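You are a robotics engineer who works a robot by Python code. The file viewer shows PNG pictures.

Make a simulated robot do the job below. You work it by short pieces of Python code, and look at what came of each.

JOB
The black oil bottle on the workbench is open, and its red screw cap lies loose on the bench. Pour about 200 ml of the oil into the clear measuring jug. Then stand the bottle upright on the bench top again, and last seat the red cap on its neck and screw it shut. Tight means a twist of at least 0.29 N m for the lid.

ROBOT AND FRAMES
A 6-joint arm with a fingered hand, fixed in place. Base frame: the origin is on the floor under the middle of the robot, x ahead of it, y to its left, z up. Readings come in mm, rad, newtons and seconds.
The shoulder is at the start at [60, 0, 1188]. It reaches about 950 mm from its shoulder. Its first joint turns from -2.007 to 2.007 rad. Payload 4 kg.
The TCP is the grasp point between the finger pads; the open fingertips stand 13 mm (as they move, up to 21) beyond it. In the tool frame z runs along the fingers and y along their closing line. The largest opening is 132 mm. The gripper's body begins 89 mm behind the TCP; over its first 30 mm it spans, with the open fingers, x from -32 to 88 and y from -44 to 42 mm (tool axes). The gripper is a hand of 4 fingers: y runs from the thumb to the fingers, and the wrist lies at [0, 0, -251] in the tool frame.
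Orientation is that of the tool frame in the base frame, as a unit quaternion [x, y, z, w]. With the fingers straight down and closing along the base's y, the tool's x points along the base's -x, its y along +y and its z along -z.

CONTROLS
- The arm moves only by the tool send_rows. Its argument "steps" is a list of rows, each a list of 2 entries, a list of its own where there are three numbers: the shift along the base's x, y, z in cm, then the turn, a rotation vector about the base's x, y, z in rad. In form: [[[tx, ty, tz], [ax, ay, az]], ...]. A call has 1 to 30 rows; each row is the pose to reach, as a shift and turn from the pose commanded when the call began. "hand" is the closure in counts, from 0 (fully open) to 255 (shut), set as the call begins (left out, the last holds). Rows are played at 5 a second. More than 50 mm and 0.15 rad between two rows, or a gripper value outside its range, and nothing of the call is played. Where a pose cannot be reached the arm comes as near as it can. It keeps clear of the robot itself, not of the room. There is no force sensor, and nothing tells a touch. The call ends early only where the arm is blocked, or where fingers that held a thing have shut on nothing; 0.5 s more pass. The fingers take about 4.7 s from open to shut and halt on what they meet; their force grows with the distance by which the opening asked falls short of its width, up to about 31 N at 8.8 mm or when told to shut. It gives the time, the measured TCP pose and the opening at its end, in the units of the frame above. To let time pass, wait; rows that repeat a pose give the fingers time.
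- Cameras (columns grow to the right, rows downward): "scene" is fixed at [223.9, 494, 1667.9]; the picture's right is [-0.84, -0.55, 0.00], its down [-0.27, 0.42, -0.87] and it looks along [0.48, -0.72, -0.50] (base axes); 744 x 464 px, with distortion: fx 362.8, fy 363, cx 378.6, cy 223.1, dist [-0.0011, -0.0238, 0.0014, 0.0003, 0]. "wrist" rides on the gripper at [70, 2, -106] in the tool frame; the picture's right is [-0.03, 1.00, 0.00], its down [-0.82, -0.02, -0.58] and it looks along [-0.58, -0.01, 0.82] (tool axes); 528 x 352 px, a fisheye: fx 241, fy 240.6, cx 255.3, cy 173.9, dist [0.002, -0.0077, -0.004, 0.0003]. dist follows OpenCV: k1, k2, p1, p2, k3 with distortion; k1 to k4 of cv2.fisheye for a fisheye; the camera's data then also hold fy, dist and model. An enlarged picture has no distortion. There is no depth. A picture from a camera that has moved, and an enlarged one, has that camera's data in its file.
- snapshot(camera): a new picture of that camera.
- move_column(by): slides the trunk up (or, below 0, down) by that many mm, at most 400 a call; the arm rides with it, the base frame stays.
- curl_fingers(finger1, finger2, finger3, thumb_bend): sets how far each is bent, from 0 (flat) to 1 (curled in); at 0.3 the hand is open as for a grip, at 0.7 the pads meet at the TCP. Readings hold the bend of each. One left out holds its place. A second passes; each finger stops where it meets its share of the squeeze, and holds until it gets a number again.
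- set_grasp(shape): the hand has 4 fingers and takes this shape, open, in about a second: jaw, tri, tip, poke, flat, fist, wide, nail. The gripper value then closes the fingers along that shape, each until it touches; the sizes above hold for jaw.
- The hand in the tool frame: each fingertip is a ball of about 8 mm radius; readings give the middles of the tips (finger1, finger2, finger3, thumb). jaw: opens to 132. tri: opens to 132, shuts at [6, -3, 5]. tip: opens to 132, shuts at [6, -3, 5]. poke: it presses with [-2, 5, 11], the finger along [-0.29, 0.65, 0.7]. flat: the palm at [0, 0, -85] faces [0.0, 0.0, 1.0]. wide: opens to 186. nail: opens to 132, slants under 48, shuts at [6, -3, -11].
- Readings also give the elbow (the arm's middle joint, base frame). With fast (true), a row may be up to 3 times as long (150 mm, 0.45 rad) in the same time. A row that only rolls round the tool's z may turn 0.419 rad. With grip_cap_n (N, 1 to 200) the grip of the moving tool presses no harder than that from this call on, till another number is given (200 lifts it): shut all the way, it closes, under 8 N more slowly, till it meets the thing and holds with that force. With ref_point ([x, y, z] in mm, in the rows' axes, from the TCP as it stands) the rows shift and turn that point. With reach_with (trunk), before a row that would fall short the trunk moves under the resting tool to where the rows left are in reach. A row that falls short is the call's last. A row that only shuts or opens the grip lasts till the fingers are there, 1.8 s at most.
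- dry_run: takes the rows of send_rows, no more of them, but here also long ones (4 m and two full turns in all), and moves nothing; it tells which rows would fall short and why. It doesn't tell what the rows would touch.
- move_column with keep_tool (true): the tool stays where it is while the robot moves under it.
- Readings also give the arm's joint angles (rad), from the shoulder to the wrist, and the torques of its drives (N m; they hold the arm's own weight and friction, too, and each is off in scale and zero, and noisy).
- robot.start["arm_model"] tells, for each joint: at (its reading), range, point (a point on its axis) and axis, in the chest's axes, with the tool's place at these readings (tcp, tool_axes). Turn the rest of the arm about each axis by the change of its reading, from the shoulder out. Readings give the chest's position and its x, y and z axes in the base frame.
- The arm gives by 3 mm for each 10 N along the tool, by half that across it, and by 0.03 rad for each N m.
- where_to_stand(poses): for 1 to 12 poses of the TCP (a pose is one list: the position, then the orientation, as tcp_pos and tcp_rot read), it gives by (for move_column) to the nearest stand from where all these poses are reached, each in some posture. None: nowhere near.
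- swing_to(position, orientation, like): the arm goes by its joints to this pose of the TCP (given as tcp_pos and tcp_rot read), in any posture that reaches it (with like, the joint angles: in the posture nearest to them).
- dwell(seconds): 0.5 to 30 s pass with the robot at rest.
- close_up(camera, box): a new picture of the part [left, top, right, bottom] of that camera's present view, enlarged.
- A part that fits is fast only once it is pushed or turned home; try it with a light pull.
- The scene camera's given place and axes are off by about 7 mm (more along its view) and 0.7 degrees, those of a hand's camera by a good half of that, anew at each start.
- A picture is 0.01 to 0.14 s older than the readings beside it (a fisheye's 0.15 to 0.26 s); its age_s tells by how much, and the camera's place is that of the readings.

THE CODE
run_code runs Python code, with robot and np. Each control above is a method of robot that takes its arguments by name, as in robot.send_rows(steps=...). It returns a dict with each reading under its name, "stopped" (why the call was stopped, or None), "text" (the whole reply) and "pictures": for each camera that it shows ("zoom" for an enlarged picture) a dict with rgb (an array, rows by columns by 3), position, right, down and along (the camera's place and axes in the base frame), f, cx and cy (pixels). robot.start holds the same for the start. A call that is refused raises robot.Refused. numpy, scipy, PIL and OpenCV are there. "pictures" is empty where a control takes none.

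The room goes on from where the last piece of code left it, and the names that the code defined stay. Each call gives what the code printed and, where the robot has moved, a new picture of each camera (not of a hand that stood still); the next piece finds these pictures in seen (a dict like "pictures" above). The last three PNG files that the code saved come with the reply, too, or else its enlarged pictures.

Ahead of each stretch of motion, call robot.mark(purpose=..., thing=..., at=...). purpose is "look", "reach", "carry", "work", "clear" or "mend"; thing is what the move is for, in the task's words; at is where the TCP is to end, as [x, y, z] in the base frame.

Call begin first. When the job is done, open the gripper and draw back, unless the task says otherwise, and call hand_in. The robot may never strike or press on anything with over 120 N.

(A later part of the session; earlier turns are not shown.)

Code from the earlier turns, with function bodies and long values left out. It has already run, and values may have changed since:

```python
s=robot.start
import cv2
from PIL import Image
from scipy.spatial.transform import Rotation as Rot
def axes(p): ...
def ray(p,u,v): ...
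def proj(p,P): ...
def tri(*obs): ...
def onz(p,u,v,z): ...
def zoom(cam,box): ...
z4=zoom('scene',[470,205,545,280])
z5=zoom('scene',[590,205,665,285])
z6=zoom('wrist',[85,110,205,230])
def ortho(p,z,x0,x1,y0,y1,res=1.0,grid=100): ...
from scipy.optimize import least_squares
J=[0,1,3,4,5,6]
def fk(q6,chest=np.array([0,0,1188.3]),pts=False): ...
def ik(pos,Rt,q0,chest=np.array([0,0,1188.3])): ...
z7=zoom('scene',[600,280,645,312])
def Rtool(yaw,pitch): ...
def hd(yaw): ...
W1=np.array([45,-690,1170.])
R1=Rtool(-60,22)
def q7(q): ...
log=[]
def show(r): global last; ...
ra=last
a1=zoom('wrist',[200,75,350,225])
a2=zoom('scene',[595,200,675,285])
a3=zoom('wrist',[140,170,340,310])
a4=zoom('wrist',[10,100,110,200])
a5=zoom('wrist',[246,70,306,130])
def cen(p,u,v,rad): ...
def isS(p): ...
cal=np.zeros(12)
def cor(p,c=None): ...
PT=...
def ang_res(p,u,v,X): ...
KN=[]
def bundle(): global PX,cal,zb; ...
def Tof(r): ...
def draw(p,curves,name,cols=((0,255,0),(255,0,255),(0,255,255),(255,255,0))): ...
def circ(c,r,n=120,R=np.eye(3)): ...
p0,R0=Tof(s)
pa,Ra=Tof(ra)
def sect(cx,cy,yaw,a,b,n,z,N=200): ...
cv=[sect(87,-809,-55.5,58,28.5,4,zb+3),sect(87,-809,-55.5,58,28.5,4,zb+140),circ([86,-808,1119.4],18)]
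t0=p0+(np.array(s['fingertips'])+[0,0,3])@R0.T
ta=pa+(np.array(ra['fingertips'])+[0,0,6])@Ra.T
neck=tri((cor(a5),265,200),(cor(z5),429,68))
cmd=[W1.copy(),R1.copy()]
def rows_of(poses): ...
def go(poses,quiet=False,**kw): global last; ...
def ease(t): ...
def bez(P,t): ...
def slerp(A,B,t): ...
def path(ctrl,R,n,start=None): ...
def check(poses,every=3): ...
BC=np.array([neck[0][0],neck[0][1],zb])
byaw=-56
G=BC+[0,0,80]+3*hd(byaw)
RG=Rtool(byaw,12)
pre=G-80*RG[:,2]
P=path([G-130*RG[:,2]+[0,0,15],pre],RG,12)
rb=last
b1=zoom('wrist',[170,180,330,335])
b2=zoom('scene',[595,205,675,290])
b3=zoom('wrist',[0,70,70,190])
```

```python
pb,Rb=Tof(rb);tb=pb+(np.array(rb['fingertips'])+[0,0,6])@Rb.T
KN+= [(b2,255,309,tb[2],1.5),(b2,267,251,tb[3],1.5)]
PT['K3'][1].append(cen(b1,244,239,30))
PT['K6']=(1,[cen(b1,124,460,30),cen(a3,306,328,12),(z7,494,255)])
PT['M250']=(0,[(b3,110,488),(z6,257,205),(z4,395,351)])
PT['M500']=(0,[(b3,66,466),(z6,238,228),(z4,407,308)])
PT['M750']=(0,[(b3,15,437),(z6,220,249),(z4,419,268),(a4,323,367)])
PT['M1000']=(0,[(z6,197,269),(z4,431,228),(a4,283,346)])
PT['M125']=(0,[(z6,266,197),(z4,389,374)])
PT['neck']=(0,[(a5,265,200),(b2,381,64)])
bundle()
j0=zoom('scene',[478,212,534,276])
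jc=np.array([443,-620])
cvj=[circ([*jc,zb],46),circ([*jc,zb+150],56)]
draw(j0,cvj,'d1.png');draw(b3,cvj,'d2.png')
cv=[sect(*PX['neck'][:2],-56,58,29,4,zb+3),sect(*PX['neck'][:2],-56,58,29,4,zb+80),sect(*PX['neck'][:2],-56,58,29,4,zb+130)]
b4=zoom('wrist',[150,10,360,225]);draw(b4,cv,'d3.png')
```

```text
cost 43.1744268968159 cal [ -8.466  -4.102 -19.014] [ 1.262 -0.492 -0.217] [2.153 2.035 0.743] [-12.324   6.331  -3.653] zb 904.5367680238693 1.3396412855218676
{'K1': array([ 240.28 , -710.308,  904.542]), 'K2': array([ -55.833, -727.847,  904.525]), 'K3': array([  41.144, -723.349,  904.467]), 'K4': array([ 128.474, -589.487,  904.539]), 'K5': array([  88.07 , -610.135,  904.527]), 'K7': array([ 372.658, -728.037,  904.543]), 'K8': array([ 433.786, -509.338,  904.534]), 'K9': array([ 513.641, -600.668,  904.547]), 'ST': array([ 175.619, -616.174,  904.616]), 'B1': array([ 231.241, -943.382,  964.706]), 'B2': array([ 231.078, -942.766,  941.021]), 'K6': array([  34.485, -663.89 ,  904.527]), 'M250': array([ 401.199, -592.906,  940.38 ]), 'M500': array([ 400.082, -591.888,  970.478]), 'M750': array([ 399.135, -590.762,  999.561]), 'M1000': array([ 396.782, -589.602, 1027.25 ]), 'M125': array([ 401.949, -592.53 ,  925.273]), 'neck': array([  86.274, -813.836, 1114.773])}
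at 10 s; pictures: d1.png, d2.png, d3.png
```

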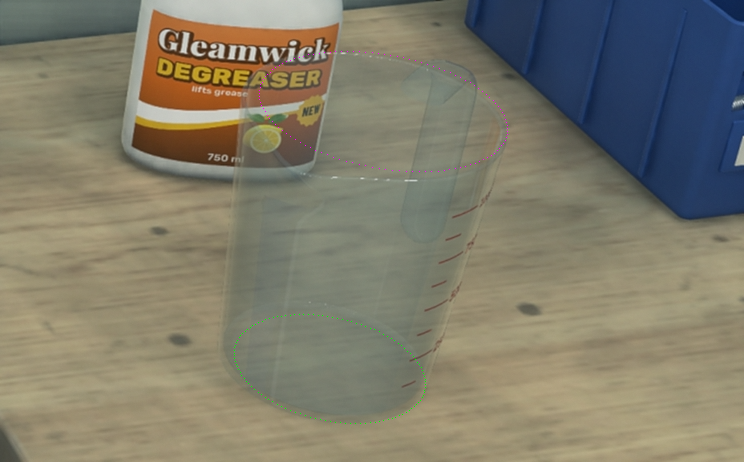

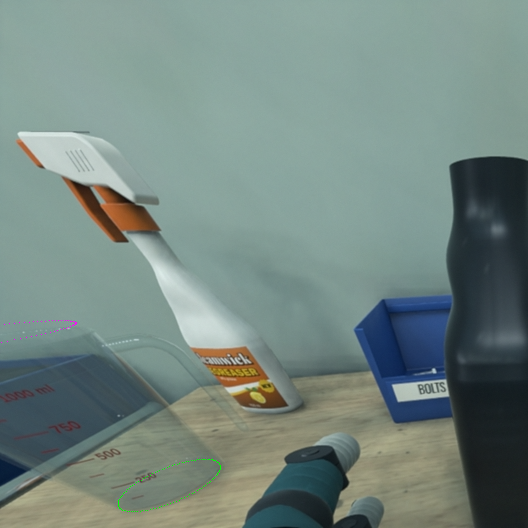

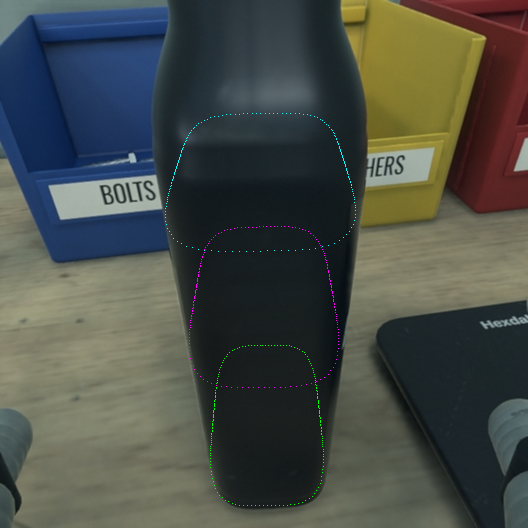

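```python
vc={}
def vkey(p): return tuple(np.round(p['position'],0))
def cor(p,c=None,v=None):
    c=cal if c is None else c;v=vc if v is None else v
    k=c[:6] if isS(p) else c[6:12]+v.get(vkey(p),np.zeros(6))
    A=axes(p);U,_,Vt=np.linalg.svd(A);A=U@Vt;B=A@Rot.from_rotvec(k[3:]).as_matrix()
    q=dict(p);q['position']=p['position']+A@k[:3];q['right'],q['down'],q['along']=B.T;return q
def bundle(verbose=False):
    global cal,zb,PX,vc
    names=list(PT);X0=[tri(*PT[n][1])[0] for n in names]
    vk=sorted({vkey(o[0]) for n in names for o in PT[n][1] if not isS(o[0])});nv=len(vk);o0=13+6*nv
    def loc(p,u,v): return np.linalg.inv(axes(p))@ray(p,u,v)[1]
    O=[(i,p,loc(p,u,v)) for i,n in enumerate(names) for p,u,v in PT[n][1]]
    K=[(p,loc(p,u,v),X,sg) for p,u,v,X,sg in KN]
    rep={vkey(p):p for _,p,_ in O}
    def f(x,det=False):
        c=x[:12];v={k:x[13+6*i:19+6*i] for i,k in enumerate(vk)}
        res=[c[:3]/[4,4,8],c[3:6]/.008,c[6:9]/2.5,c[9:]/.005]+[w/[.8,.8,.8,.003,.003,.003] for w in v.values()]
        cm={k:cor(p,c,v) for k,p in rep.items()};cm={k:(p['position'],axes(p)) for k,p in cm.items()}
        Xs=x[o0:].reshape(-1,3)
        res.append([(Xs[i,2]-x[12])/.2 for i,n in enumerate(names) if PT[n][0]])
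        for i,p,l in O:
            o,A=cm[vkey(p)];e=Xs[i]-o;e=np.cross(A@l,e/np.linalg.norm(e))/(.0006 if isS(p) else .002);res.append(e)
            if det and np.linalg.norm(e)>2: print(names[i],vkey(p),np.linalg.norm(e).round(1))
        for p,l,X,sg in K:
            o,A=cm[vkey(p)];e=np.cross(A@l,X-o)/sg;res.append(e)
            if det: print('KN',e*sg)
        return np.concatenate(res)
    xs=[1]*3+[.001]*3
    r=least_squares(f,np.r_[cal,905,np.zeros(6*nv),np.ravel(X0)],x_scale=np.r_[xs,xs,1,xs*nv,np.ones(3*len(names))])
    cal=r.x[:12];zb=r.x[12];PX={n:r.x[o0+3*i:o0+3+3*i] for i,n in enumerate(names)};vc={k:r.x[13+6*i:19+6*i] for i,k in enumerate(vk)}
    sd=np.sqrt(np.diag(np.linalg.inv(r.jac.T@r.jac)))
    print('cost',r.cost,'cal',cal[:3],cal[3:6]*1e3,cal[6:9],cal[9:]*1e3,'zb',zb,sd[12])
    if verbose:
        f(r.x,True)
        for k in vc: print(k,vc[k][:3],vc[k][3:]*1e3)
bundle(True);print(PX)
```

```text
cost 15.841024202398483 cal [-3.625 -4.491 -4.998] [ 0.248  3.378 -0.476] [1.879 3.323 1.815] [-7.43   2.696 -2.682] zb 907.482546770875 1.6346403259698046
KN [-1.805 -0.443  1.17 ]
KN [-0.344 -0.352  0.709]
KN [ 0.115 -0.166  0.339]
KN [ 0.679 -0.051 -0.029]
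KN [ 0.592  0.54  -1.051]
KN [ 1.065  0.629 -1.362]
(np.float64(-9.0), np.float64(-672.0), np.float64(1098.0)) [-0.152 -0.213 -0.339] [ 1.175 -2.94  -0.601]
(np.float64(6.0), np.float64(-628.0), np.float64(1275.0)) [0.426 0.668 0.419] [-3.722  4.702 -2.109]
(np.float64(116.0), np.float64(-276.0), np.float64(1429.0)) [-0.081 -0.115  0.106] [-0.128 -0.792  1.744]
{'K1': array([ 236.707, -709.192,  907.477]), 'K2': array([ -56.107, -726.527,  907.478]), 'K3': array([  41.141, -722.008,  907.47 ]), 'K4': array([ 126.369, -589.808,  907.463]), 'K5': array([  86.363, -610.224,  907.458]), 'K7': array([ 367.492, -726.52 ,  907.475]), 'K8': array([ 428.901, -510.355,  907.484]), 'K9': array([ 507.429, -600.828,  907.491]), 'ST': array([ 172.947, -616.17 ,  907.542]), 'B1': array([ 227.541, -938.809,  967.218]), 'B2': array([ 227.337, -938.218,  943.84 ]), 'K6': array([  34.611, -663.677,  907.487]), 'M250': array([ 396.386, -592.14 ,  943.91 ]), 'M500': array([ 395.35 , -591.08 ,  973.589]), 'M750': array([ 394.259, -590.377, 1001.687]), 'M1000': array([ 392.378, -589.955, 1028.118]), 'M125': array([ 397.272, -592.698,  927.976]), 'neck': array([  84.729, -810.957, 1115.028])}
at 10 s; pictures: none, as the robot has not moved
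```

```python
G=np.array([86,-810.5,989])+3*hd(byaw)
robot.mark(purpose='reach',thing='black oil bottle',at=G.tolist())
P=path([G],RG,7);r=go(P,hand=70)
r=go([(G,RG)],hand=255)
print(r['bend'],r['fingertips'])
```

```text
t 11.5 stop None pos [88.0, -813.4, 990.6] rot [0.688, -0.365, 0.555, 0.294] open 93.3 
 q [1.749, 1.349, 0.0, 1.044, -1.077, -0.89, 2.232] 
 tau [-0.06, -20.42, 0.48, -4.46, 0.6, -0.81, -0.13] chest [-0.2, -1.0, 1188.6]
 err [ 0.322 -0.413  1.6  ] [0.004 0.002 0.002]
t 13.9 stop None pos [87.5, -813.9, 990.7] rot [0.688, -0.365, 0.554, 0.294] open 54.7 
 q [1.751, 1.349, 0.0, 1.042, -1.077, -0.888, 2.232] 
 tau [-0.94, -19.63, 0.4, -3.93, 0.35, -0.92, -0.17] chest [-0.2, -1.2, 1188.6]
 err [-0.178 -0.913  1.7  ] [0.004 0.003 0.002]
[0.58, 0.57, 0.53, 0.51] [[17.7, 28.3, 3.6], [-17.7, 30.1, 4.1], [-18.4, -36.0, 5.1], [17.9, -37.3, 5.1]]
at 14 s; pictures: scene, wrist
```

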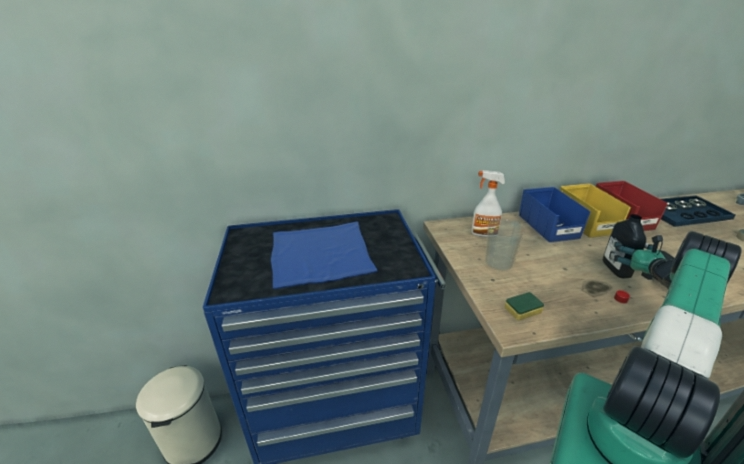

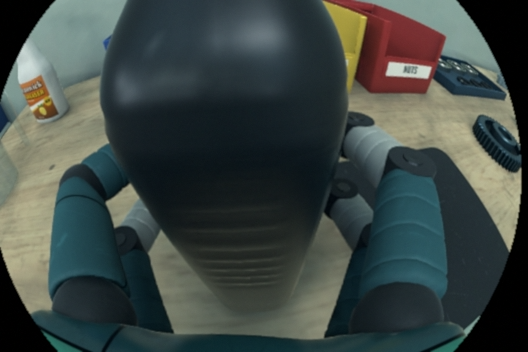

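```python
Wc=seen['wrist'];rc=last
c1=zoom('scene',[595,205,675,290])
cv=[sect(*PX['neck'][:2],-56,59,29.5,4,zb+3),circ(PX['neck'],17)]
draw(c1,cv,'d1.png')
# jug rim fit
rim=[(j0,335,53),(j0,370,55),(j0,400,62),(j0,490,103),(j0,506,130),(j0,498,152),(j0,470,172),(j0,410,181),(j0,365,179),(a4,300,195),(a4,262,201),(a4,220,217),(a4,345,201),(a4,363,225),(a4,330,275),(a4,295,302),(b3,50,329),(b3,85,330)]
def fr(x): return [np.linalg.norm(onz(cor(p),u,v,x[2])[:2]-x[:2])-x[3] for p,u,v in rim[:-2]]
o=least_squares(fr,[443,-620,1050,56]);print(o.x,o.fun);JR=o.x
bot=[(j0,224,352),(j0,235,375),(j0,270,402),(j0,320,418),(j0,370,422),(j0,410,413),(j0,425,398)]
o=least_squares(lambda x:[np.linalg.norm(onz(cor(p),u,v,zb+1)[:2]-x[:2])-x[2] for p,u,v in bot],[443,-620,50]);print(o.x,o.fun);JB=o.x
cvj=[circ([*JB[:2],zb+1],JB[2]),circ(JR[:3],JR[3])]
draw(j0,cvj,'d2.png');draw(a4,cvj,'d3.png')
T=[robot.snapshot(camera='scene') for i in range(3)];print([t.get('joint torques') for t in T],T[0].keys())
```

```text
[ 443.317 -619.78  1050.94    60.156] [-1.72  -0.867 -1.937  1.39   1.114 -0.506 -0.551 -1.154  0.231 -0.196  1.4    1.366 -0.04   1.561 -0.415  0.323]
[ 439.505 -622.479   49.723] [-0.131  0.15   0.366 -0.658 -0.059  0.786 -0.455]
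[None, None, None] dict_keys(['stopped', 'text', 'taken', 'pictures'])
at 14 s; pictures: d1.png, d2.png, d3.png
```

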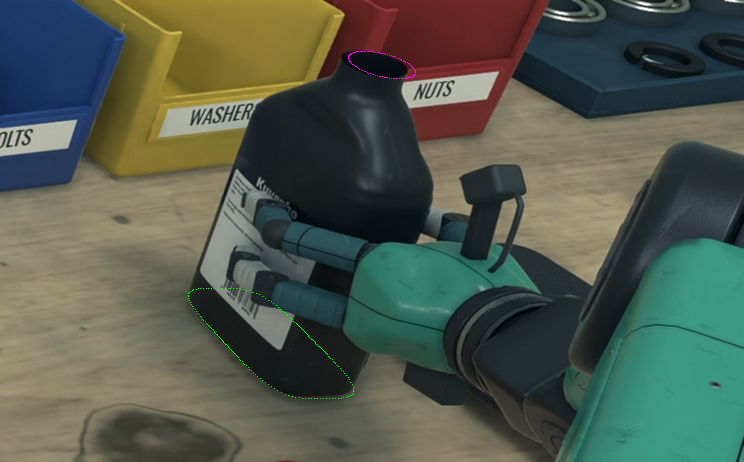

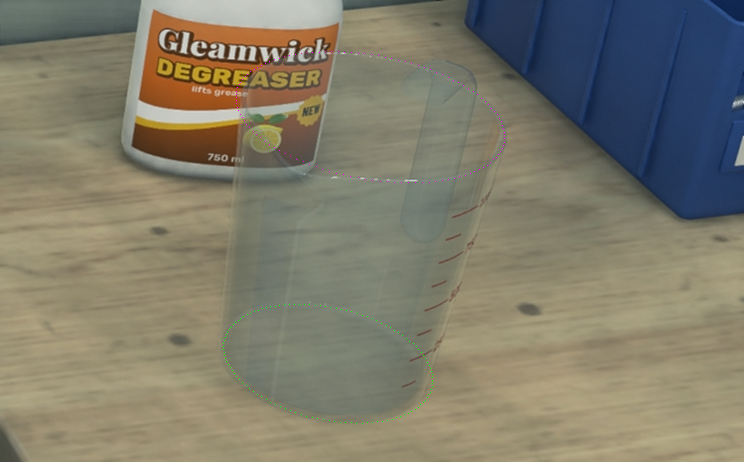

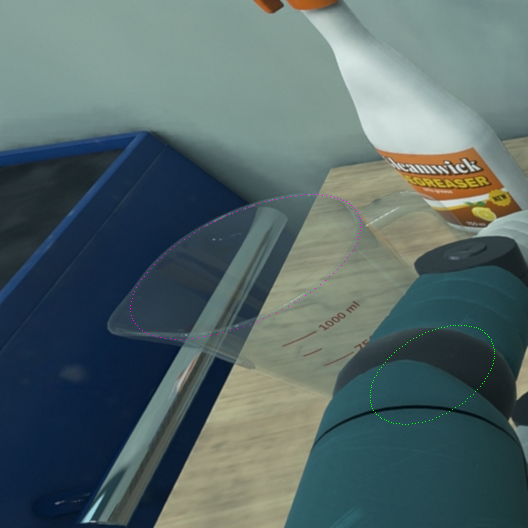

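```python
pc,Rc=Tof(rc)
for o in [((Wc,85,180),(c1,272,232)),((Wc,93,305),(c1,368,252))]:
    X,e=tri(*[(cor(p),u,v) for p,u,v in o]);print((X-pc)@Rc,e)
# bottle frame in tool frame
RB0=np.array([hd(byaw),hd(byaw+90),[0,0,1]]).T;oB0=np.array([*PX['neck'][:2],zb])
nk=onz(cor(c1),374,65,PX['neck'][2]);print('neck now',(nk-oB0)@RB0)
RtB=RB0.T@RG;ptB=RB0.T@(pc-oB0);print(ptB)
lipB=np.array([0,17+3.5,207.5])
def bottle_pts():
    L=[sect(0,0,0,59,30,4,z,60)+[0,z/60,0] for z in np.arange(0,150,8)]
    for z,a,b in [(155,56,29),(165,50,28),(175,40,25),(185,28,22),(195,19,19),(207.5,17,17)]: L.append(sect(0,z/60,0,a,b,3 if z<180 else 2,z,60))
    return np.vstack(L)
def hand_pts():
    L=[];sp=Rot.random(40,random_state=0).apply([0,0,12])
    for x in(18,-18):
        for sg in(1,-1):
            ch=np.array([[x,sg*34,-90],[x,sg*66,-42],[x,sg*58,-16],[x,sg*37,5]])
            for a,b in zip(ch[:-1],ch[1:]):
                for t in np.linspace(0,1,6): L.append(a+(b-a)*t+sp)
    def box(lo,hi): return np.array(np.meshgrid(*[np.linspace(l,h,7) for l,h in zip(lo,hi)])).reshape(3,-1).T
    L+=[box([-35,-46,-150],[35,46,-85]),box([30,-22,-130],[92,24,-92]),box([-62,-25,-140],[-30,25,-100]),box([-55,-55,-300],[55,55,-170])]
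    return np.vstack(L)
cloudB=np.vstack([bottle_pts(),hand_pts()@RtB.T+ptB])
JC=np.array([442,-621.]);JZ=1051.
def jug_clear(P):
    d=P[:,:2]-JC;r=np.hypot(*d.T);an=np.degrees(np.arctan2(d[:,1],d[:,0]))
    t=np.clip((P[:,2]-zb)/(JZ-zb),0,1);Rj=50+10*t+18*np.exp(-((an-95)/22)**2)*np.clip((t-.7)/.3,0,1)+45*(np.abs(an+85)<14)
    return np.min(np.where((r<Rj)&(P[:,2]<JZ),-1,np.hypot(np.maximum(r-Rj,0),np.maximum(P[:,2]-JZ,0))))
PY=-62
def bpose(th,lat,h,yaw=PY,al=0):
    RB=Rot.from_rotvec(-hd(yaw)*np.radians(th)).as_matrix()@np.array([hd(yaw),hd(yaw+90),[0,0,1]]).T
    lip=np.array([*JC,JZ+h])+lat*hd(yaw+90)+al*hd(yaw);return lip-RB@lipB,RB
def tpose(o,RB): return o+RB@ptB,RB@RtB
for th in(20,30,40,50,60,70,80,90):
    out=[]
    for lat in(-70,-50,-40,-30,-20):
        for h in range(10,200,2):
            o,RB=bpose(th,lat,h);Pw=cloudB@RB.T+o
            if jug_clear(Pw)>12 and Pw[:,2].min()>zb+15: break
        out.append(h)
    print(th,out)
```

```text
[ 21.993 -58.882 -51.234] [0.1, 0.1]
[ 24.975 -30.04  -94.261] [1.7, 1.7]
neck now [ -0.647   4.736 207.545]
[ 3.989  0.651 83.217]
20 [150, 168, 168, 168, 174]
30 [56, 132, 156, 162, 164]
40 [38, 48, 122, 128, 144]
50 [14, 34, 46, 56, 118]
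60 [10, 26, 34, 44, 50]
70 [10, 20, 28, 36, 40]
80 [10, 16, 22, 26, 30]
90 [10, 14, 18, 20, 22]
at 14 s; pictures: none, as the robot has not moved
```

```python
o,RB=bpose(50,-40,48);pp,RR=tpose(o,RB)
robot.mark(purpose='carry',thing='black oil bottle',at=pp.tolist())
P=path([G+[0,0,25],G+[12,8,40]],RG,6);r=go(P);print(r['bend'],r['fingertips'])
d1=zoom('scene',[590,190,675,285])
```

```text
t 15.7 stop None pos [100.5, -806.0, 1029.5] rot [0.688, -0.365, 0.554, 0.294] open 54.6 
 q [1.731, 1.239, 0.0, 1.166, -1.049, -0.883, 2.21] 
 tau [-0.05, -24.74, 0.42, -6.53, 1.52, -2.04, -0.08] chest [-0.4, -0.0, 1188.4]
 err [ 0.822 -1.013  0.5  ] [0.004 0.003 0.002]
[0.58, 0.57, 0.53, 0.51] [[17.7, 28.3, 3.6], [-17.7, 30.1, 4.1], [-18.4, -36.0, 5.1], [18.1, -36.9, 4.3]]
at 16 s; pictures: scene, wrist, 036_zoom.png
```

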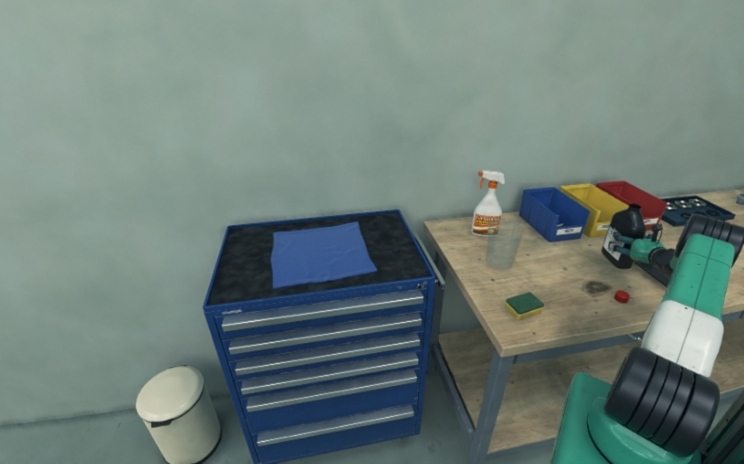

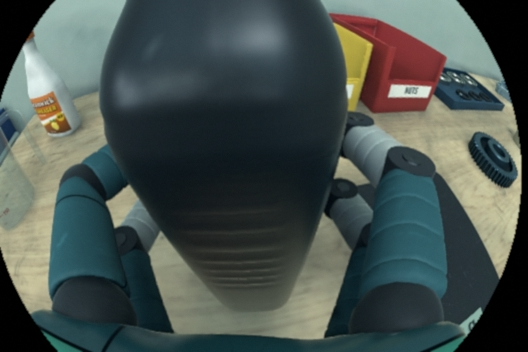

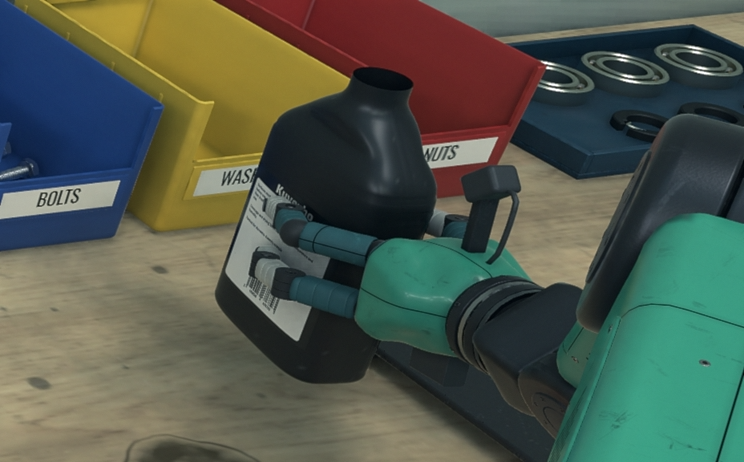

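```python
def jac(q):
    p,R=fk(q);M=[]
    for i in range(6):
        d=np.zeros(6);d[i]=1e-5;p2,R2=fk(q+d);M.append(np.r_[(p2-p)/1e-2,Rot.from_matrix(R2@R.T).as_rotvec()/1e-5])
    return np.array(M).T
qq=np.array(last['joint angles'])[J];Jz=jac(qq)[2]
print(Jz,(np.array(last['joint torques'])-np.array(log[2]['joint torques']))[J]/Jz)
from scipy.interpolate import PchipInterpolator as PI
TH=[30,40,50,60,70,80,90,100]
latf=PI(TH,[-80,-55,-40,-32,-27,-25,-25,-25]);hf=PI(TH,[58,53,49,44,38,30,25,24])
def pour(th): return tpose(*bpose(th,float(latf(th)),float(hf(th))))
pe,Re=pour(40);ps,Rs=cmd[0].copy(),cmd[1].copy()
P=[];n=18
for i in range(1,n+1):
    t=ease(i/n);yaw=byaw+(PY-byaw)*t;th=40*ease(np.clip((i/n-.3)/.7,0,1))
    P.append((bez([ps,ps+[60,40,15],pe-60*hd(PY+90)+[0,0,5],pe],t),bpose(th,0,0,yaw)[1]@RtB))
check(P)
def clear_of(P):
    out=[]
    for p,R in P:
        RB=R@RtB.T;Pw=(cloudB-ptB)@RB.T+p;out.append((round(jug_clear(Pw)),round(Pw[:,2].min()-zb)))
    return out
cl=clear_of(P);print(cl)
assert min(c[0] for c in cl)>10
robot.mark(purpose='carry',thing='black oil bottle',at=pe.tolist())
r=go(P);print(r['bend'],r['fingertips'])
e1=zoom('scene',[478,195,590,290])
```

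```text
code19:7: RuntimeWarning: divide by zero encountered in divide
  print(Jz,(np.array(last['joint torques'])-np.array(log[2]['joint torques']))[J]/Jz)
[ 0.    -0.789 -0.408  0.113 -0.197  0.   ] [        inf       5.477       5.073       8.136       6.236 4220774.003]
0 [ 101.292 -803.917 1029.394] [ 1.729  1.236  1.179 -1.035 -0.889  2.194] 0.0
3 [ 124.073 -789.787 1033.219] [ 1.691  1.186  1.297 -0.936 -0.9    2.099] 0.0
6 [ 170.079 -764.625 1034.833] [ 1.605  1.122  1.471 -0.744 -0.925  1.908] 0.0
9 [ 227.344 -736.23  1031.046] [ 1.471  1.081  1.627 -0.466 -0.97   1.549] 0.0
12 [ 277.06  -712.279 1025.409] [ 1.334  1.076  1.709 -0.204 -1.033  1.178] 0.0
15 [ 305.741 -697.932 1022.109] [ 1.245  1.087  1.735 -0.043 -1.085  0.923] 0.0
17 [ 311.349 -694.986 1021.552] [ 1.227  1.09   1.738 -0.01  -1.097  0.865] 0.0
max step [np.float64(21.61785090253312), 0.08324203685292124]
[(257, 39), (251, 40), (242, 41), (230, 43), (215, 44), (197, 44), (176, 43), (154, 41), (131, 39), (108, 36), (88, 33), (69, 31), (54, 30), (41, 30), (32, 30), (26, 31), (22, 31), (20, 31)]
t 19.8 stop None pos [312.8, -694.6, 1020.9] rot [0.738, -0.192, 0.371, 0.531] open 54.7 
 q [1.227, 1.089, 0.0, 1.744, -0.014, -1.1, 0.867] 
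 tau [-0.72, -22.17, 0.33, -4.95, 0.03, -2.51, -0.14] chest [-0.2, -0.0, 1188.4]
 err [ 1.451  0.386 -0.652] [ 0.003 -0.002  0.002]
[0.58, 0.57, 0.53, 0.51] [[17.7, 28.3, 3.6], [-17.7, 30.1, 4.1], [-18.4, -36.0, 5.1], [18.2, -36.7, 4.9]]
at 20 s; pictures: scene, wrist, 039_zoom.png
```

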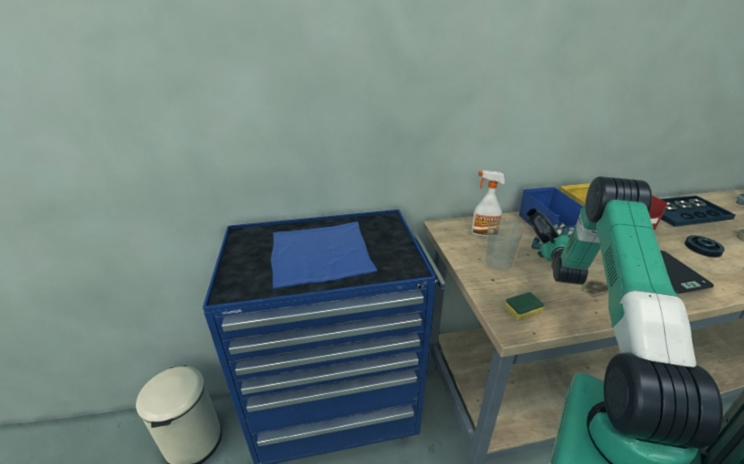

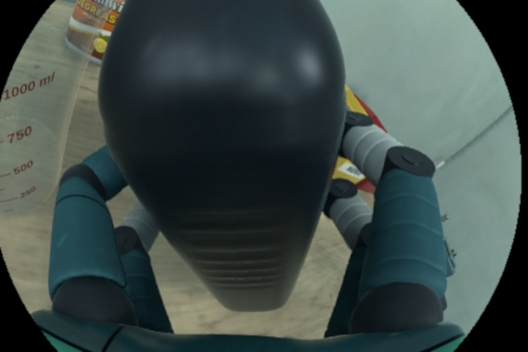

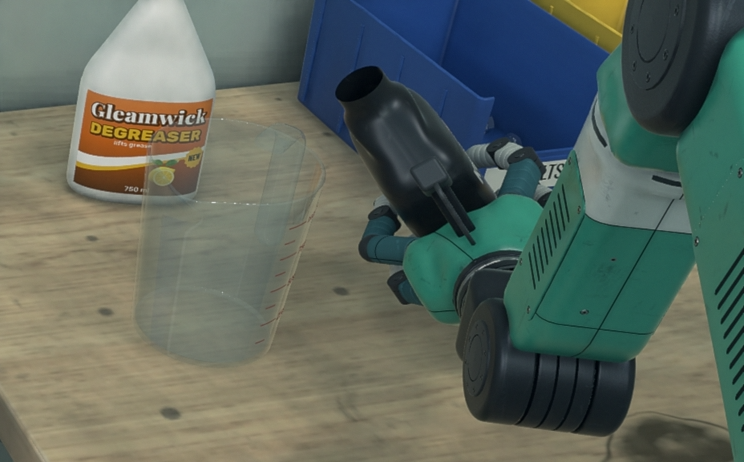

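```python
We=seen['wrist'];re_=last
def neck_curve(r):
    p,R=Tof(r);RB=R@RtB.T
    return (circ([0,3.5,207.5],17)-ptB)@RB.T+p
draw(e1,[neck_curve(last),circ([*JC,JZ],59)],'d1.png')
Image.fromarray(cv2.resize(We['rgb'][50:230,0:120],None,fx=5,fy=5,interpolation=cv2.INTER_CUBIC)).save('d2.png')
print(proj(cor(We),[PX[k] for k in('M125','M250','M500','M750','M1000')]))
draw(We,[circ([*JC,JZ],59,300),circ([*JC,zb],50)],'d3.png')
```

```text
[[  7.461 213.228]
 [  2.512 203.843]
 [ -8.733 179.78 ]
 [-20.451 146.188]
 [-29.826 100.646]]
at 20 s; pictures: d1.png, d2.png, d3.png
```

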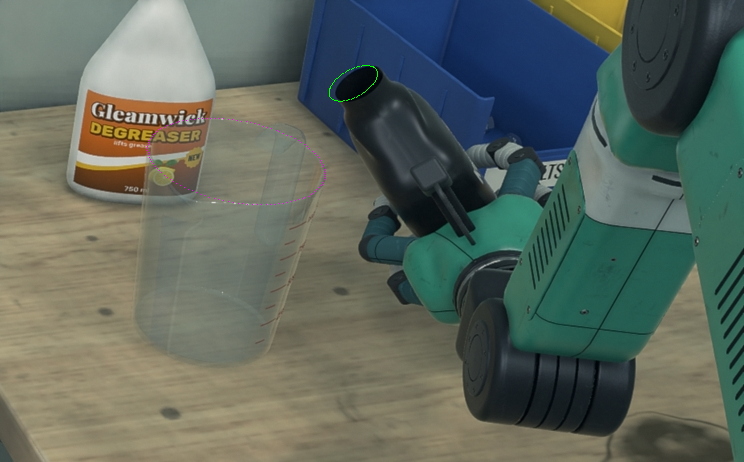

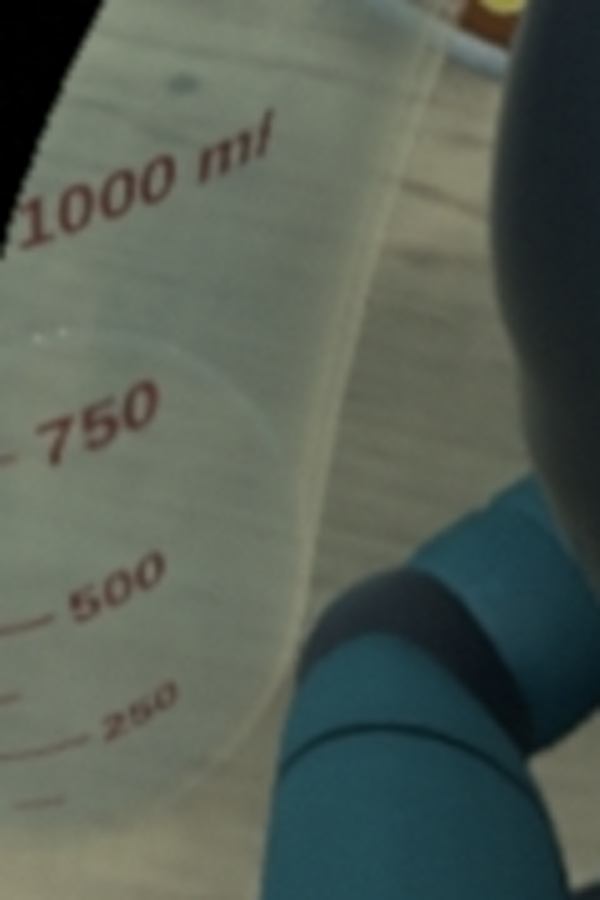

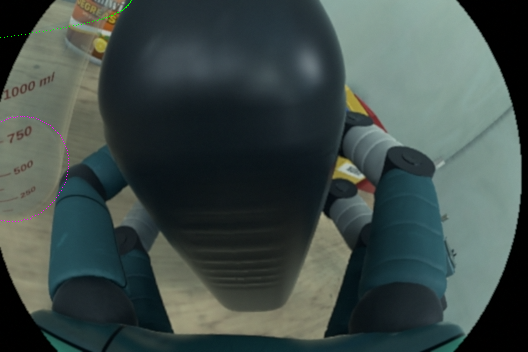

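```python
lipB=np.array([0,17,207.5])
zz=[0,145,155,165,175,185,195,207.5];aa=[58,58,55,49,39,27,18,16];bb=[28.5,28.5,28,27,24,21,18,16];nn=[4,4,3.5,3,3,2.3,2,2]
g=np.mgrid[-60:60:1.5,-30:30:.5,1.5:207.5:1.].reshape(3,-1).T
A_,B_,N_=[np.interp(g[:,2],zz,v) for v in(aa,bb,nn)]
g=g[np.abs(g[:,0]/A_)**N_+np.abs(g[:,1]/B_)**N_<1];print('cap',len(g)*.75e-3)
def kept(th):
    t=np.radians(th);return np.sum((g[:,2]-207.5)*np.cos(t)-(g[:,1]-16)*np.sin(t)<0)*.75e-3
print([(t,round(kept(t))) for t in(40,50,55,60,65,70,72,74,76,78,80,82,84,86,88,90)])
JBOX=[478,205,540,276]
ref=zoom('scene',JBOX)
P=[pour(t) for t in np.linspace(40,58,8)[1:]];check(P);print(clear_of(P))
robot.mark(purpose='work',thing='pour the oil into the clear measuring jug',at=pour(82)[0].tolist())
r=go(P);th=58
f1=zoom('scene',JBOX)
```

```text
cap 1079.7075
[(40, 1064), (50, 1046), (55, 1029), (60, 1004), (65, 966), (70, 909), (72, 876), (74, 835), (76, 782), (78, 712), (80, 627), (82, 542), (84, 456), (86, 372), (88, 288), (90, 209)]
0 [ 314.517 -693.302 1022.464] [ 1.216  1.091  1.74   0.01  -1.107  0.814] 0.0
3 [ 315.18  -692.949 1033.037] [ 1.205  1.077  1.749  0.043 -1.123  0.669] 0.0
6 [ 313.773 -693.697 1044.081] [ 1.199  1.065  1.755  0.067 -1.14   0.527] 0.0
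max step [np.float64(3.779081068635558), 0.044879895051282946]
[(14, 34), (13, 39), (12, 44), (12, 50), (11, 56), (11, 61), (11, 64)]
t 21.7 stop None pos [314.1, -694.4, 1043.9] rot [0.739, -0.088, 0.279, 0.608] open 54.7 
 q [1.201, 1.065, 0.0, 1.758, 0.063, -1.143, 0.529] 
 tau [-0.4, -22.53, 0.36, -4.79, 0.0, -2.6, -0.2] chest [-0.2, -0.0, 1188.4]
 err [ 0.327 -0.703 -0.181] [-0.004 -0.001  0.001]
at 22 s; pictures: scene, wrist, 041_zoom.png, 043_zoom.png
```

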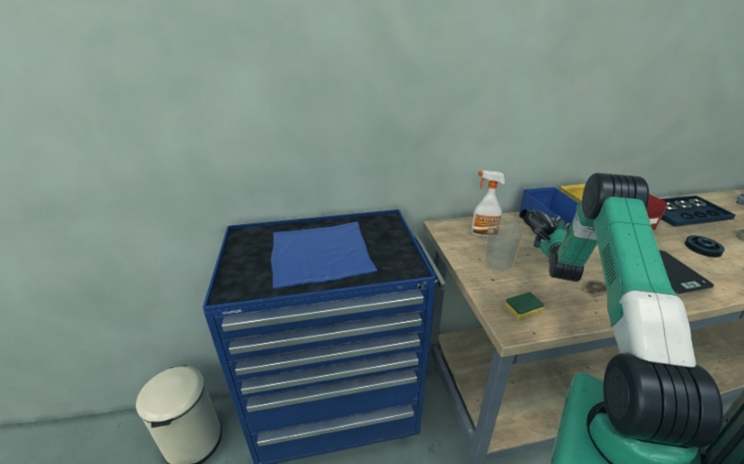

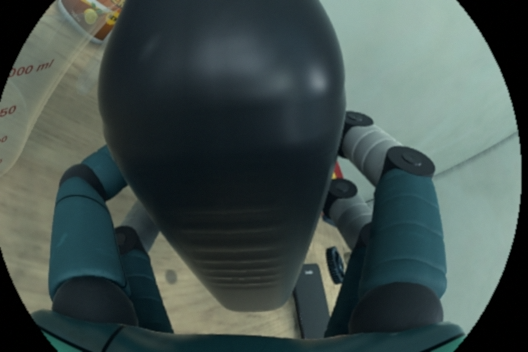

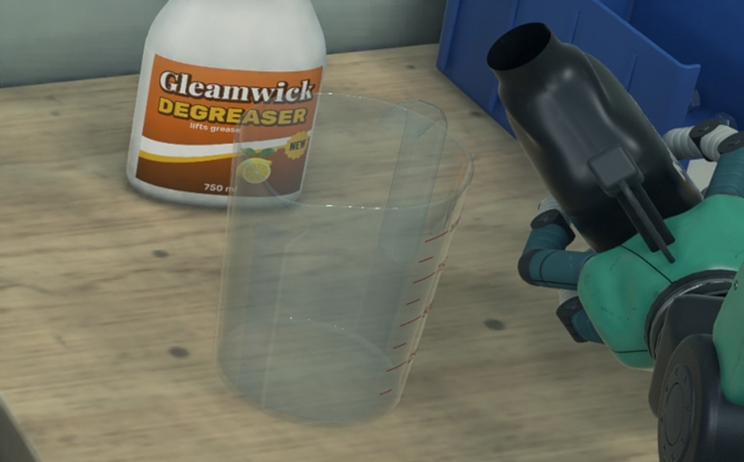

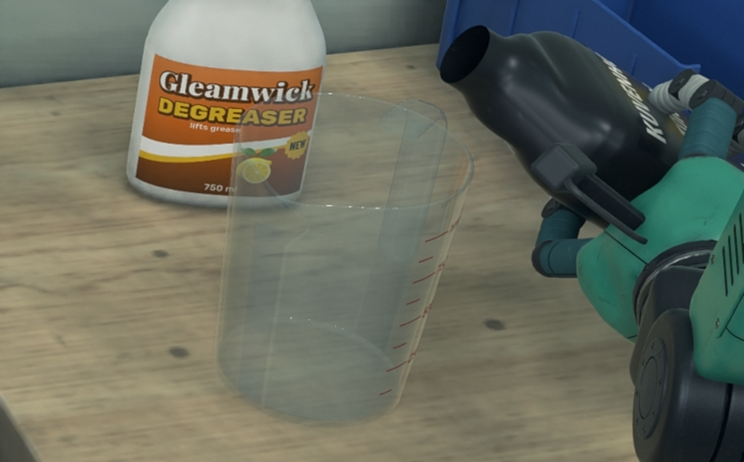

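```python
ref=f1
def fl(p,sg=2): return cv2.GaussianBlur(p['rgb'].astype(np.float32),(0,0),sg)
refb=fl(ref)
def dif(p):
    a=fl(p);k=refb[230:450,20:200].mean((0,1))/a[230:450,20:200].mean((0,1));return a*k-refb
def sig(p):
    d=np.abs(dif(p)).max(2);return int((d[215:420,225:430]>12).sum())
print('noise',sig(zoom('scene',JBOX)))
shots=[]
def tilt(to,n):
    global th
    r=go([pour(t) for t in np.linspace(th,to,n+1)[1:]],quiet=True);th=to;return r
for to,n in[(64,3),(68,3),(71,3),(73.5,3),(75.5,3),(77,2),(78.5,2),(80,2),(81.5,2),(83,2)]:
    r=tilt(to,n);p=zoom('scene',JBOX);shots.append((r['time'],th,p));k=sig(p);print(r['time'],th,k,r['opening'],r['stopped'])
    if k>60 or r['stopped']: break
```

```text
noise 0
22.6 64 0 54.7 None
23.6 68 0 54.7 None
25.4 71 0 54.1 None
26.9 73.5 0 54.1 None
28.4 75.5 0 54.1 None
30.1 77 0 54.1 None
31.6 78.5 86 53.8 None
at 33 s; pictures: scene, wrist, 055_zoom.png, 057_zoom.png, 059_zoom.png
```

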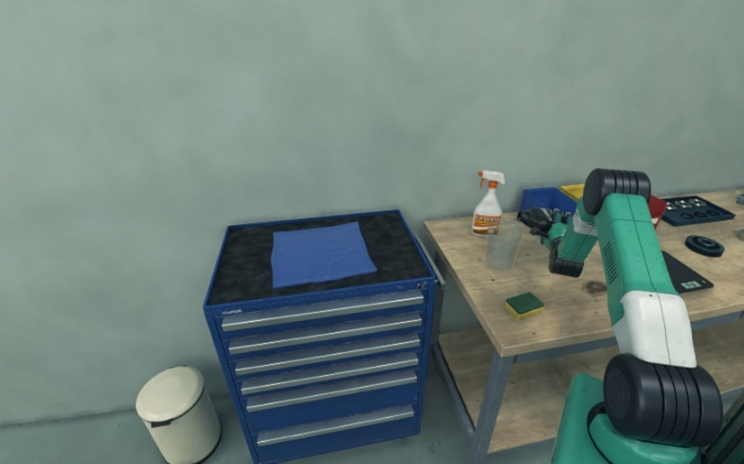

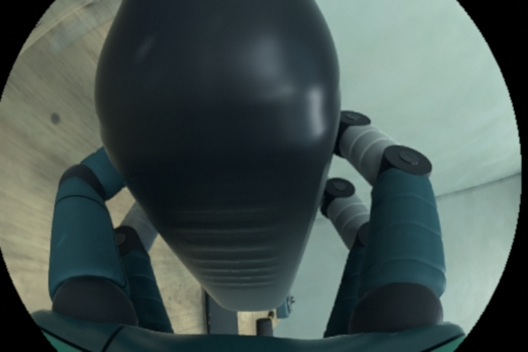

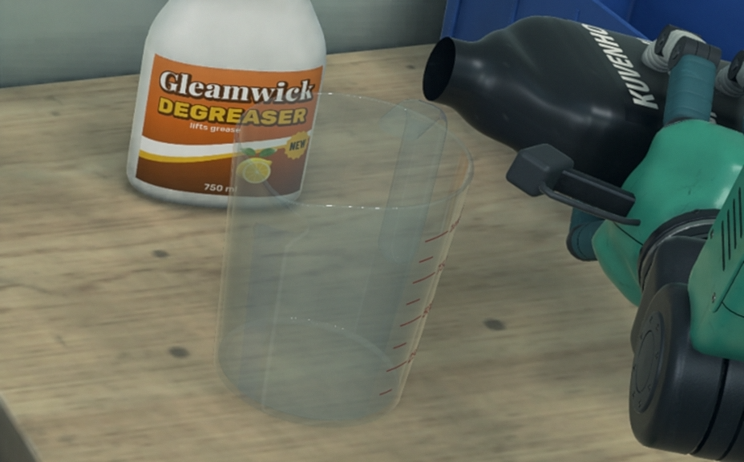

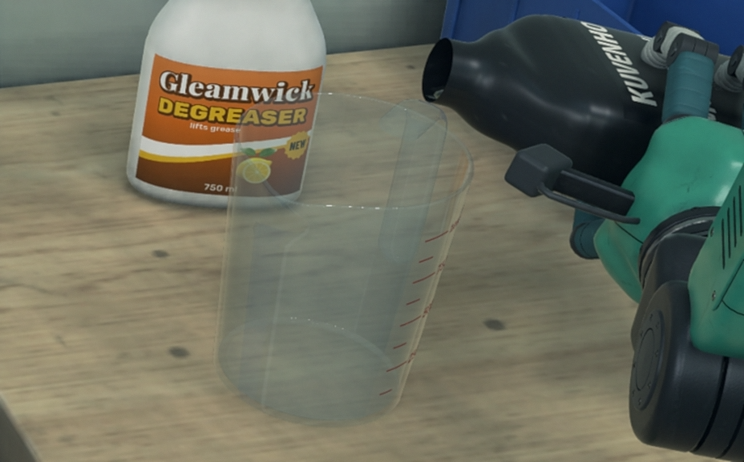

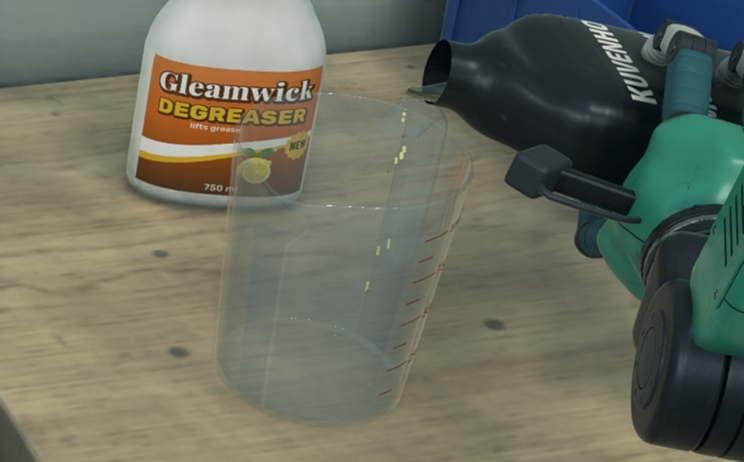

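```python
rr=robot.close_up(camera='scene',box=JBOX);p=rr['pictures']['zoom'];shots.append((rr.get('taken'),th,p));print(rr['text'],rr.get('taken'))
Image.fromarray(p['rgb']).save('d1.png')
Image.fromarray(np.clip(128+4*dif(p),0,255).astype(np.uint8)).save('d2.png')
print(last['fingertips'],last['joint torques'])
```

```text
6.50 times; it has an f, cx and cy of its own None
[[18.0, 28.6, 3.6], [-18.0, 27.7, 4.3], [-17.9, -37.1, 6.7], [17.3, -38.0, 5.1]] [-0.38, -21.91, 0.47, -5.09, -0.06, -2.58, -0.11]
at 37 s; pictures: d1.png, d2.png
```

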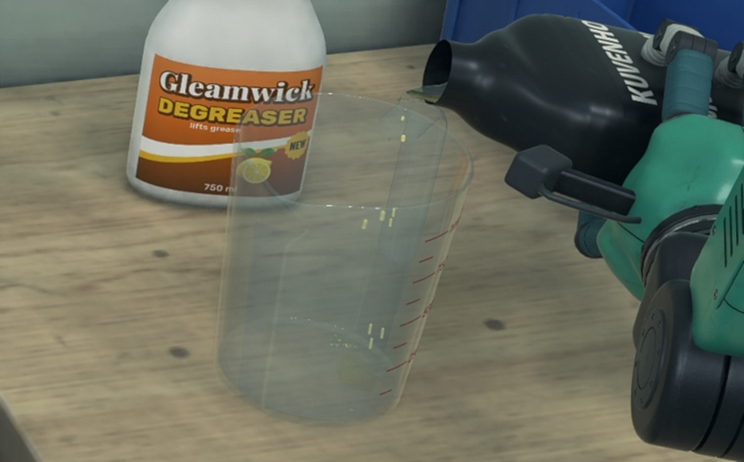

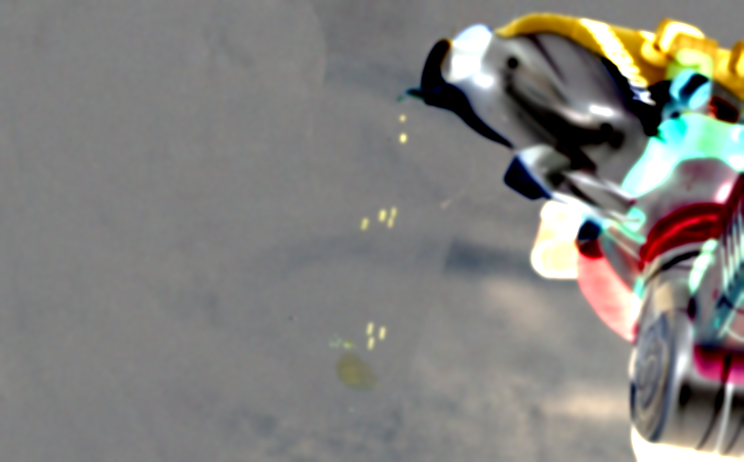

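```python
def look(n=''):
    p=zoom('scene',JBOX);shots.append((last['time'],th,p));return p
def sheet(ps,name,gain=None):
    ims=[(p['rgb'] if gain is None else np.clip(128+gain*dif(p),0,255).astype(np.uint8))[30:450,200:500] for p in ps]
    Image.fromarray(np.hstack(ims)).save(name)
r=tilt(80.5,4);ps=[look()];print(r['time'])
r=robot.dwell(seconds=1.0);last=r;ps.append(look());print(r['time'],r['fingertips'])
sheet(ps,'d1.png');sheet(ps,'d2.png',4)
```

```text
41.4
43.3 [[18.0, 28.6, 3.6], [-18.0, 27.7, 4.3], [-18.8, -37.9, 6.4], [17.3, -38.0, 5.1]]
at 44 s; pictures: scene, wrist, d1.png, d2.png
```

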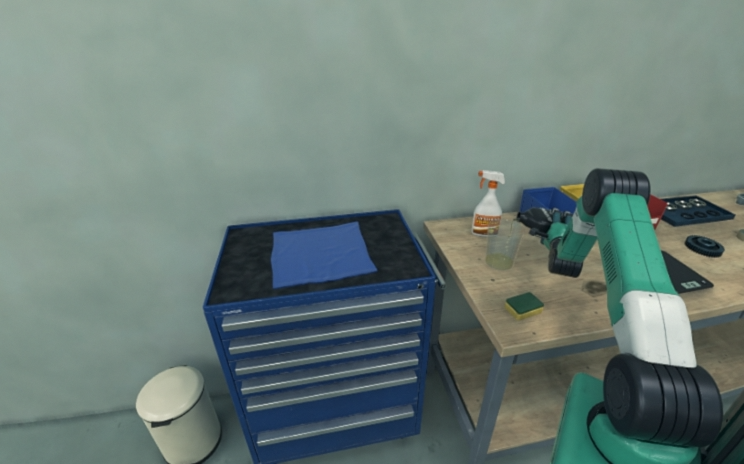

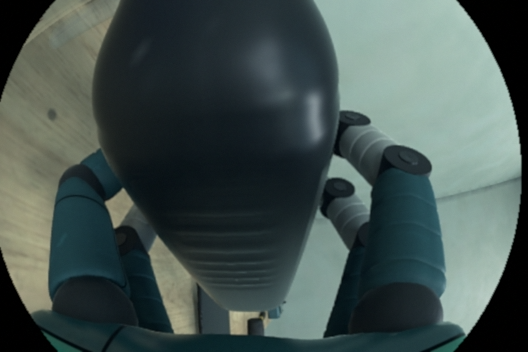

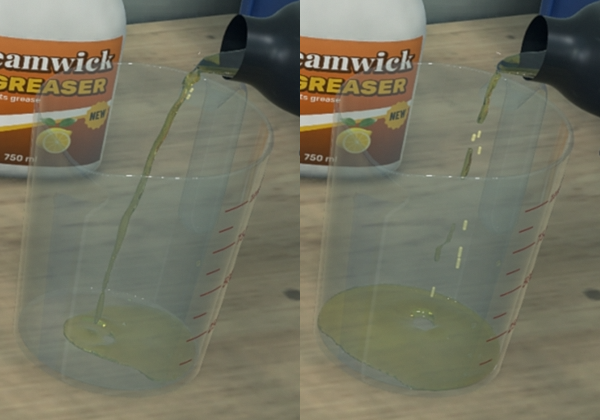

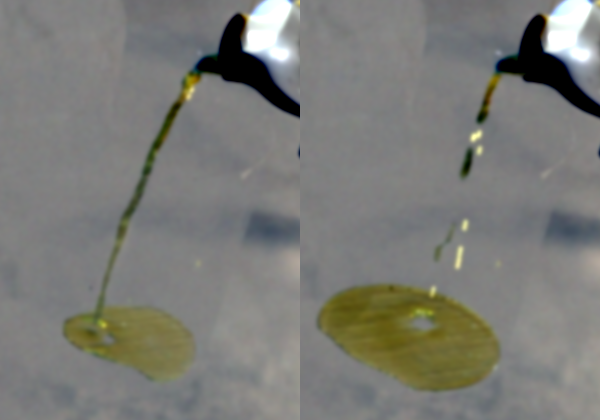

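```python
JX=np.array([440.,-622.])
def rin(z): return 49.0+(z-911.5)*0.06
def yel(p):
    d=dif(p);return (d[...,0]+d[...,1])/2-d[...,2]
ZL=np.arange(908,960,1.);US=np.arange(262,345,4)
def edges(z,pp):
    uv=proj(cor(pp),circ([*JX,z],rin(z),360));c=uv.mean(0);i0,i1=uv[:,0].argmin(),uv[:,0].argmax()
    ln=np.interp(uv[:,0],uv[[i0,i1],0],uv[[i0,i1],1]);top=uv[uv[:,1]<ln];top=top[top[:,0].argsort()];bot=uv[uv[:,1]>ln];bot=bot[bot[:,0].argsort()]
    return np.interp(US,*top.T),np.interp(US,*bot.T)
ED=np.array([edges(z,ref) for z in ZL])
def level(p):
    y=yel(p);zt=[];zl=[]
    m=cv2.morphologyEx((y>9).astype(np.uint8),cv2.MORPH_OPEN,np.ones((1,17),np.uint8))
    for j,u in enumerate(US):
        v=np.nonzero(m[230:440,u])[0]+230
        if len(v)>10: zt.append(np.interp(-(v[0]-.5),-ED[:,0,j],ZL));zl.append(np.interp(-(v[-1]+.5),-ED[:,1,j],ZL))
    z=np.median(zt);return round(z,1),round(np.median(zl),1),round(float(np.interp(z,[911.5,928,943.9,973.6],[0,125,250,500])))
p=look();print(level(p))
draw(p,[circ([*JX,z],rin(z)) for z in(911.5,928,943.9)],'d1.png');sheet([p],'d2.png',4)
```

```text
(np.float64(914.6), np.float64(912.6), 24)
at 48 s; pictures: d1.png, d2.png
```

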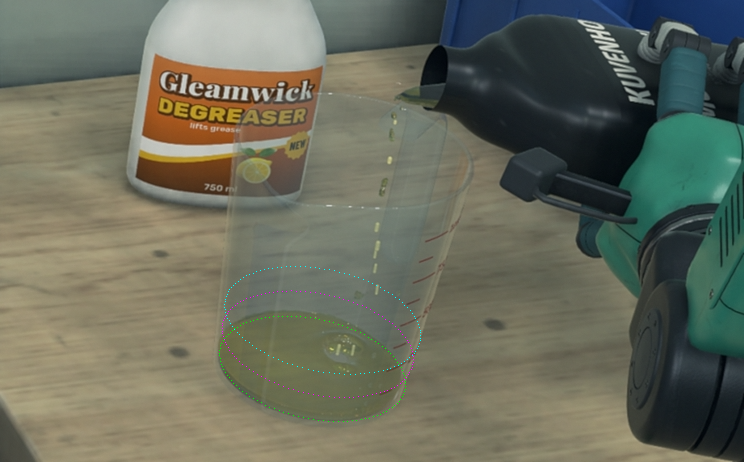

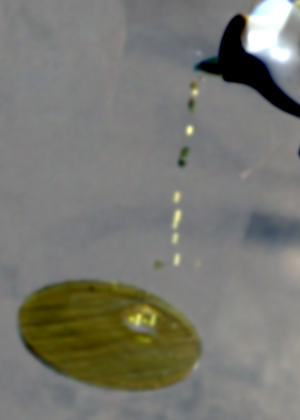

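```python
ps=[];hist=[]
for to in(81.5,82.2,82.8,83.2):
    r=tilt(to,3);p=look();ps.append(p);L=level(p);hist.append((r['time'],th,L[2]));print(r['time'],th,L,r['opening'],r['joint angles'][6])
    if L[2]>150: tilt(76,3);print('back');break
    if L[2]>90: break
sheet(ps,'d1.png');print(last['fingertips'])
```

```text
53.0 81.5 (np.float64(916.4), np.float64(913.4), 37) 53.8 0.113
54.7 82.2 (np.float64(916.9), np.float64(913.1), 41) 53.8 0.099
56.5 82.8 (np.float64(919.3), np.float64(912.8), 59) 53.8 0.091
58.2 83.2 (np.float64(920.4), np.float64(913.8), 68) 53.8 0.084
[[18.0, 28.6, 3.6], [-18.0, 27.7, 4.3], [-18.8, -37.9, 6.4], [17.3, -38.0, 5.1]]
at 59 s; pictures: scene, wrist, d1.png
```

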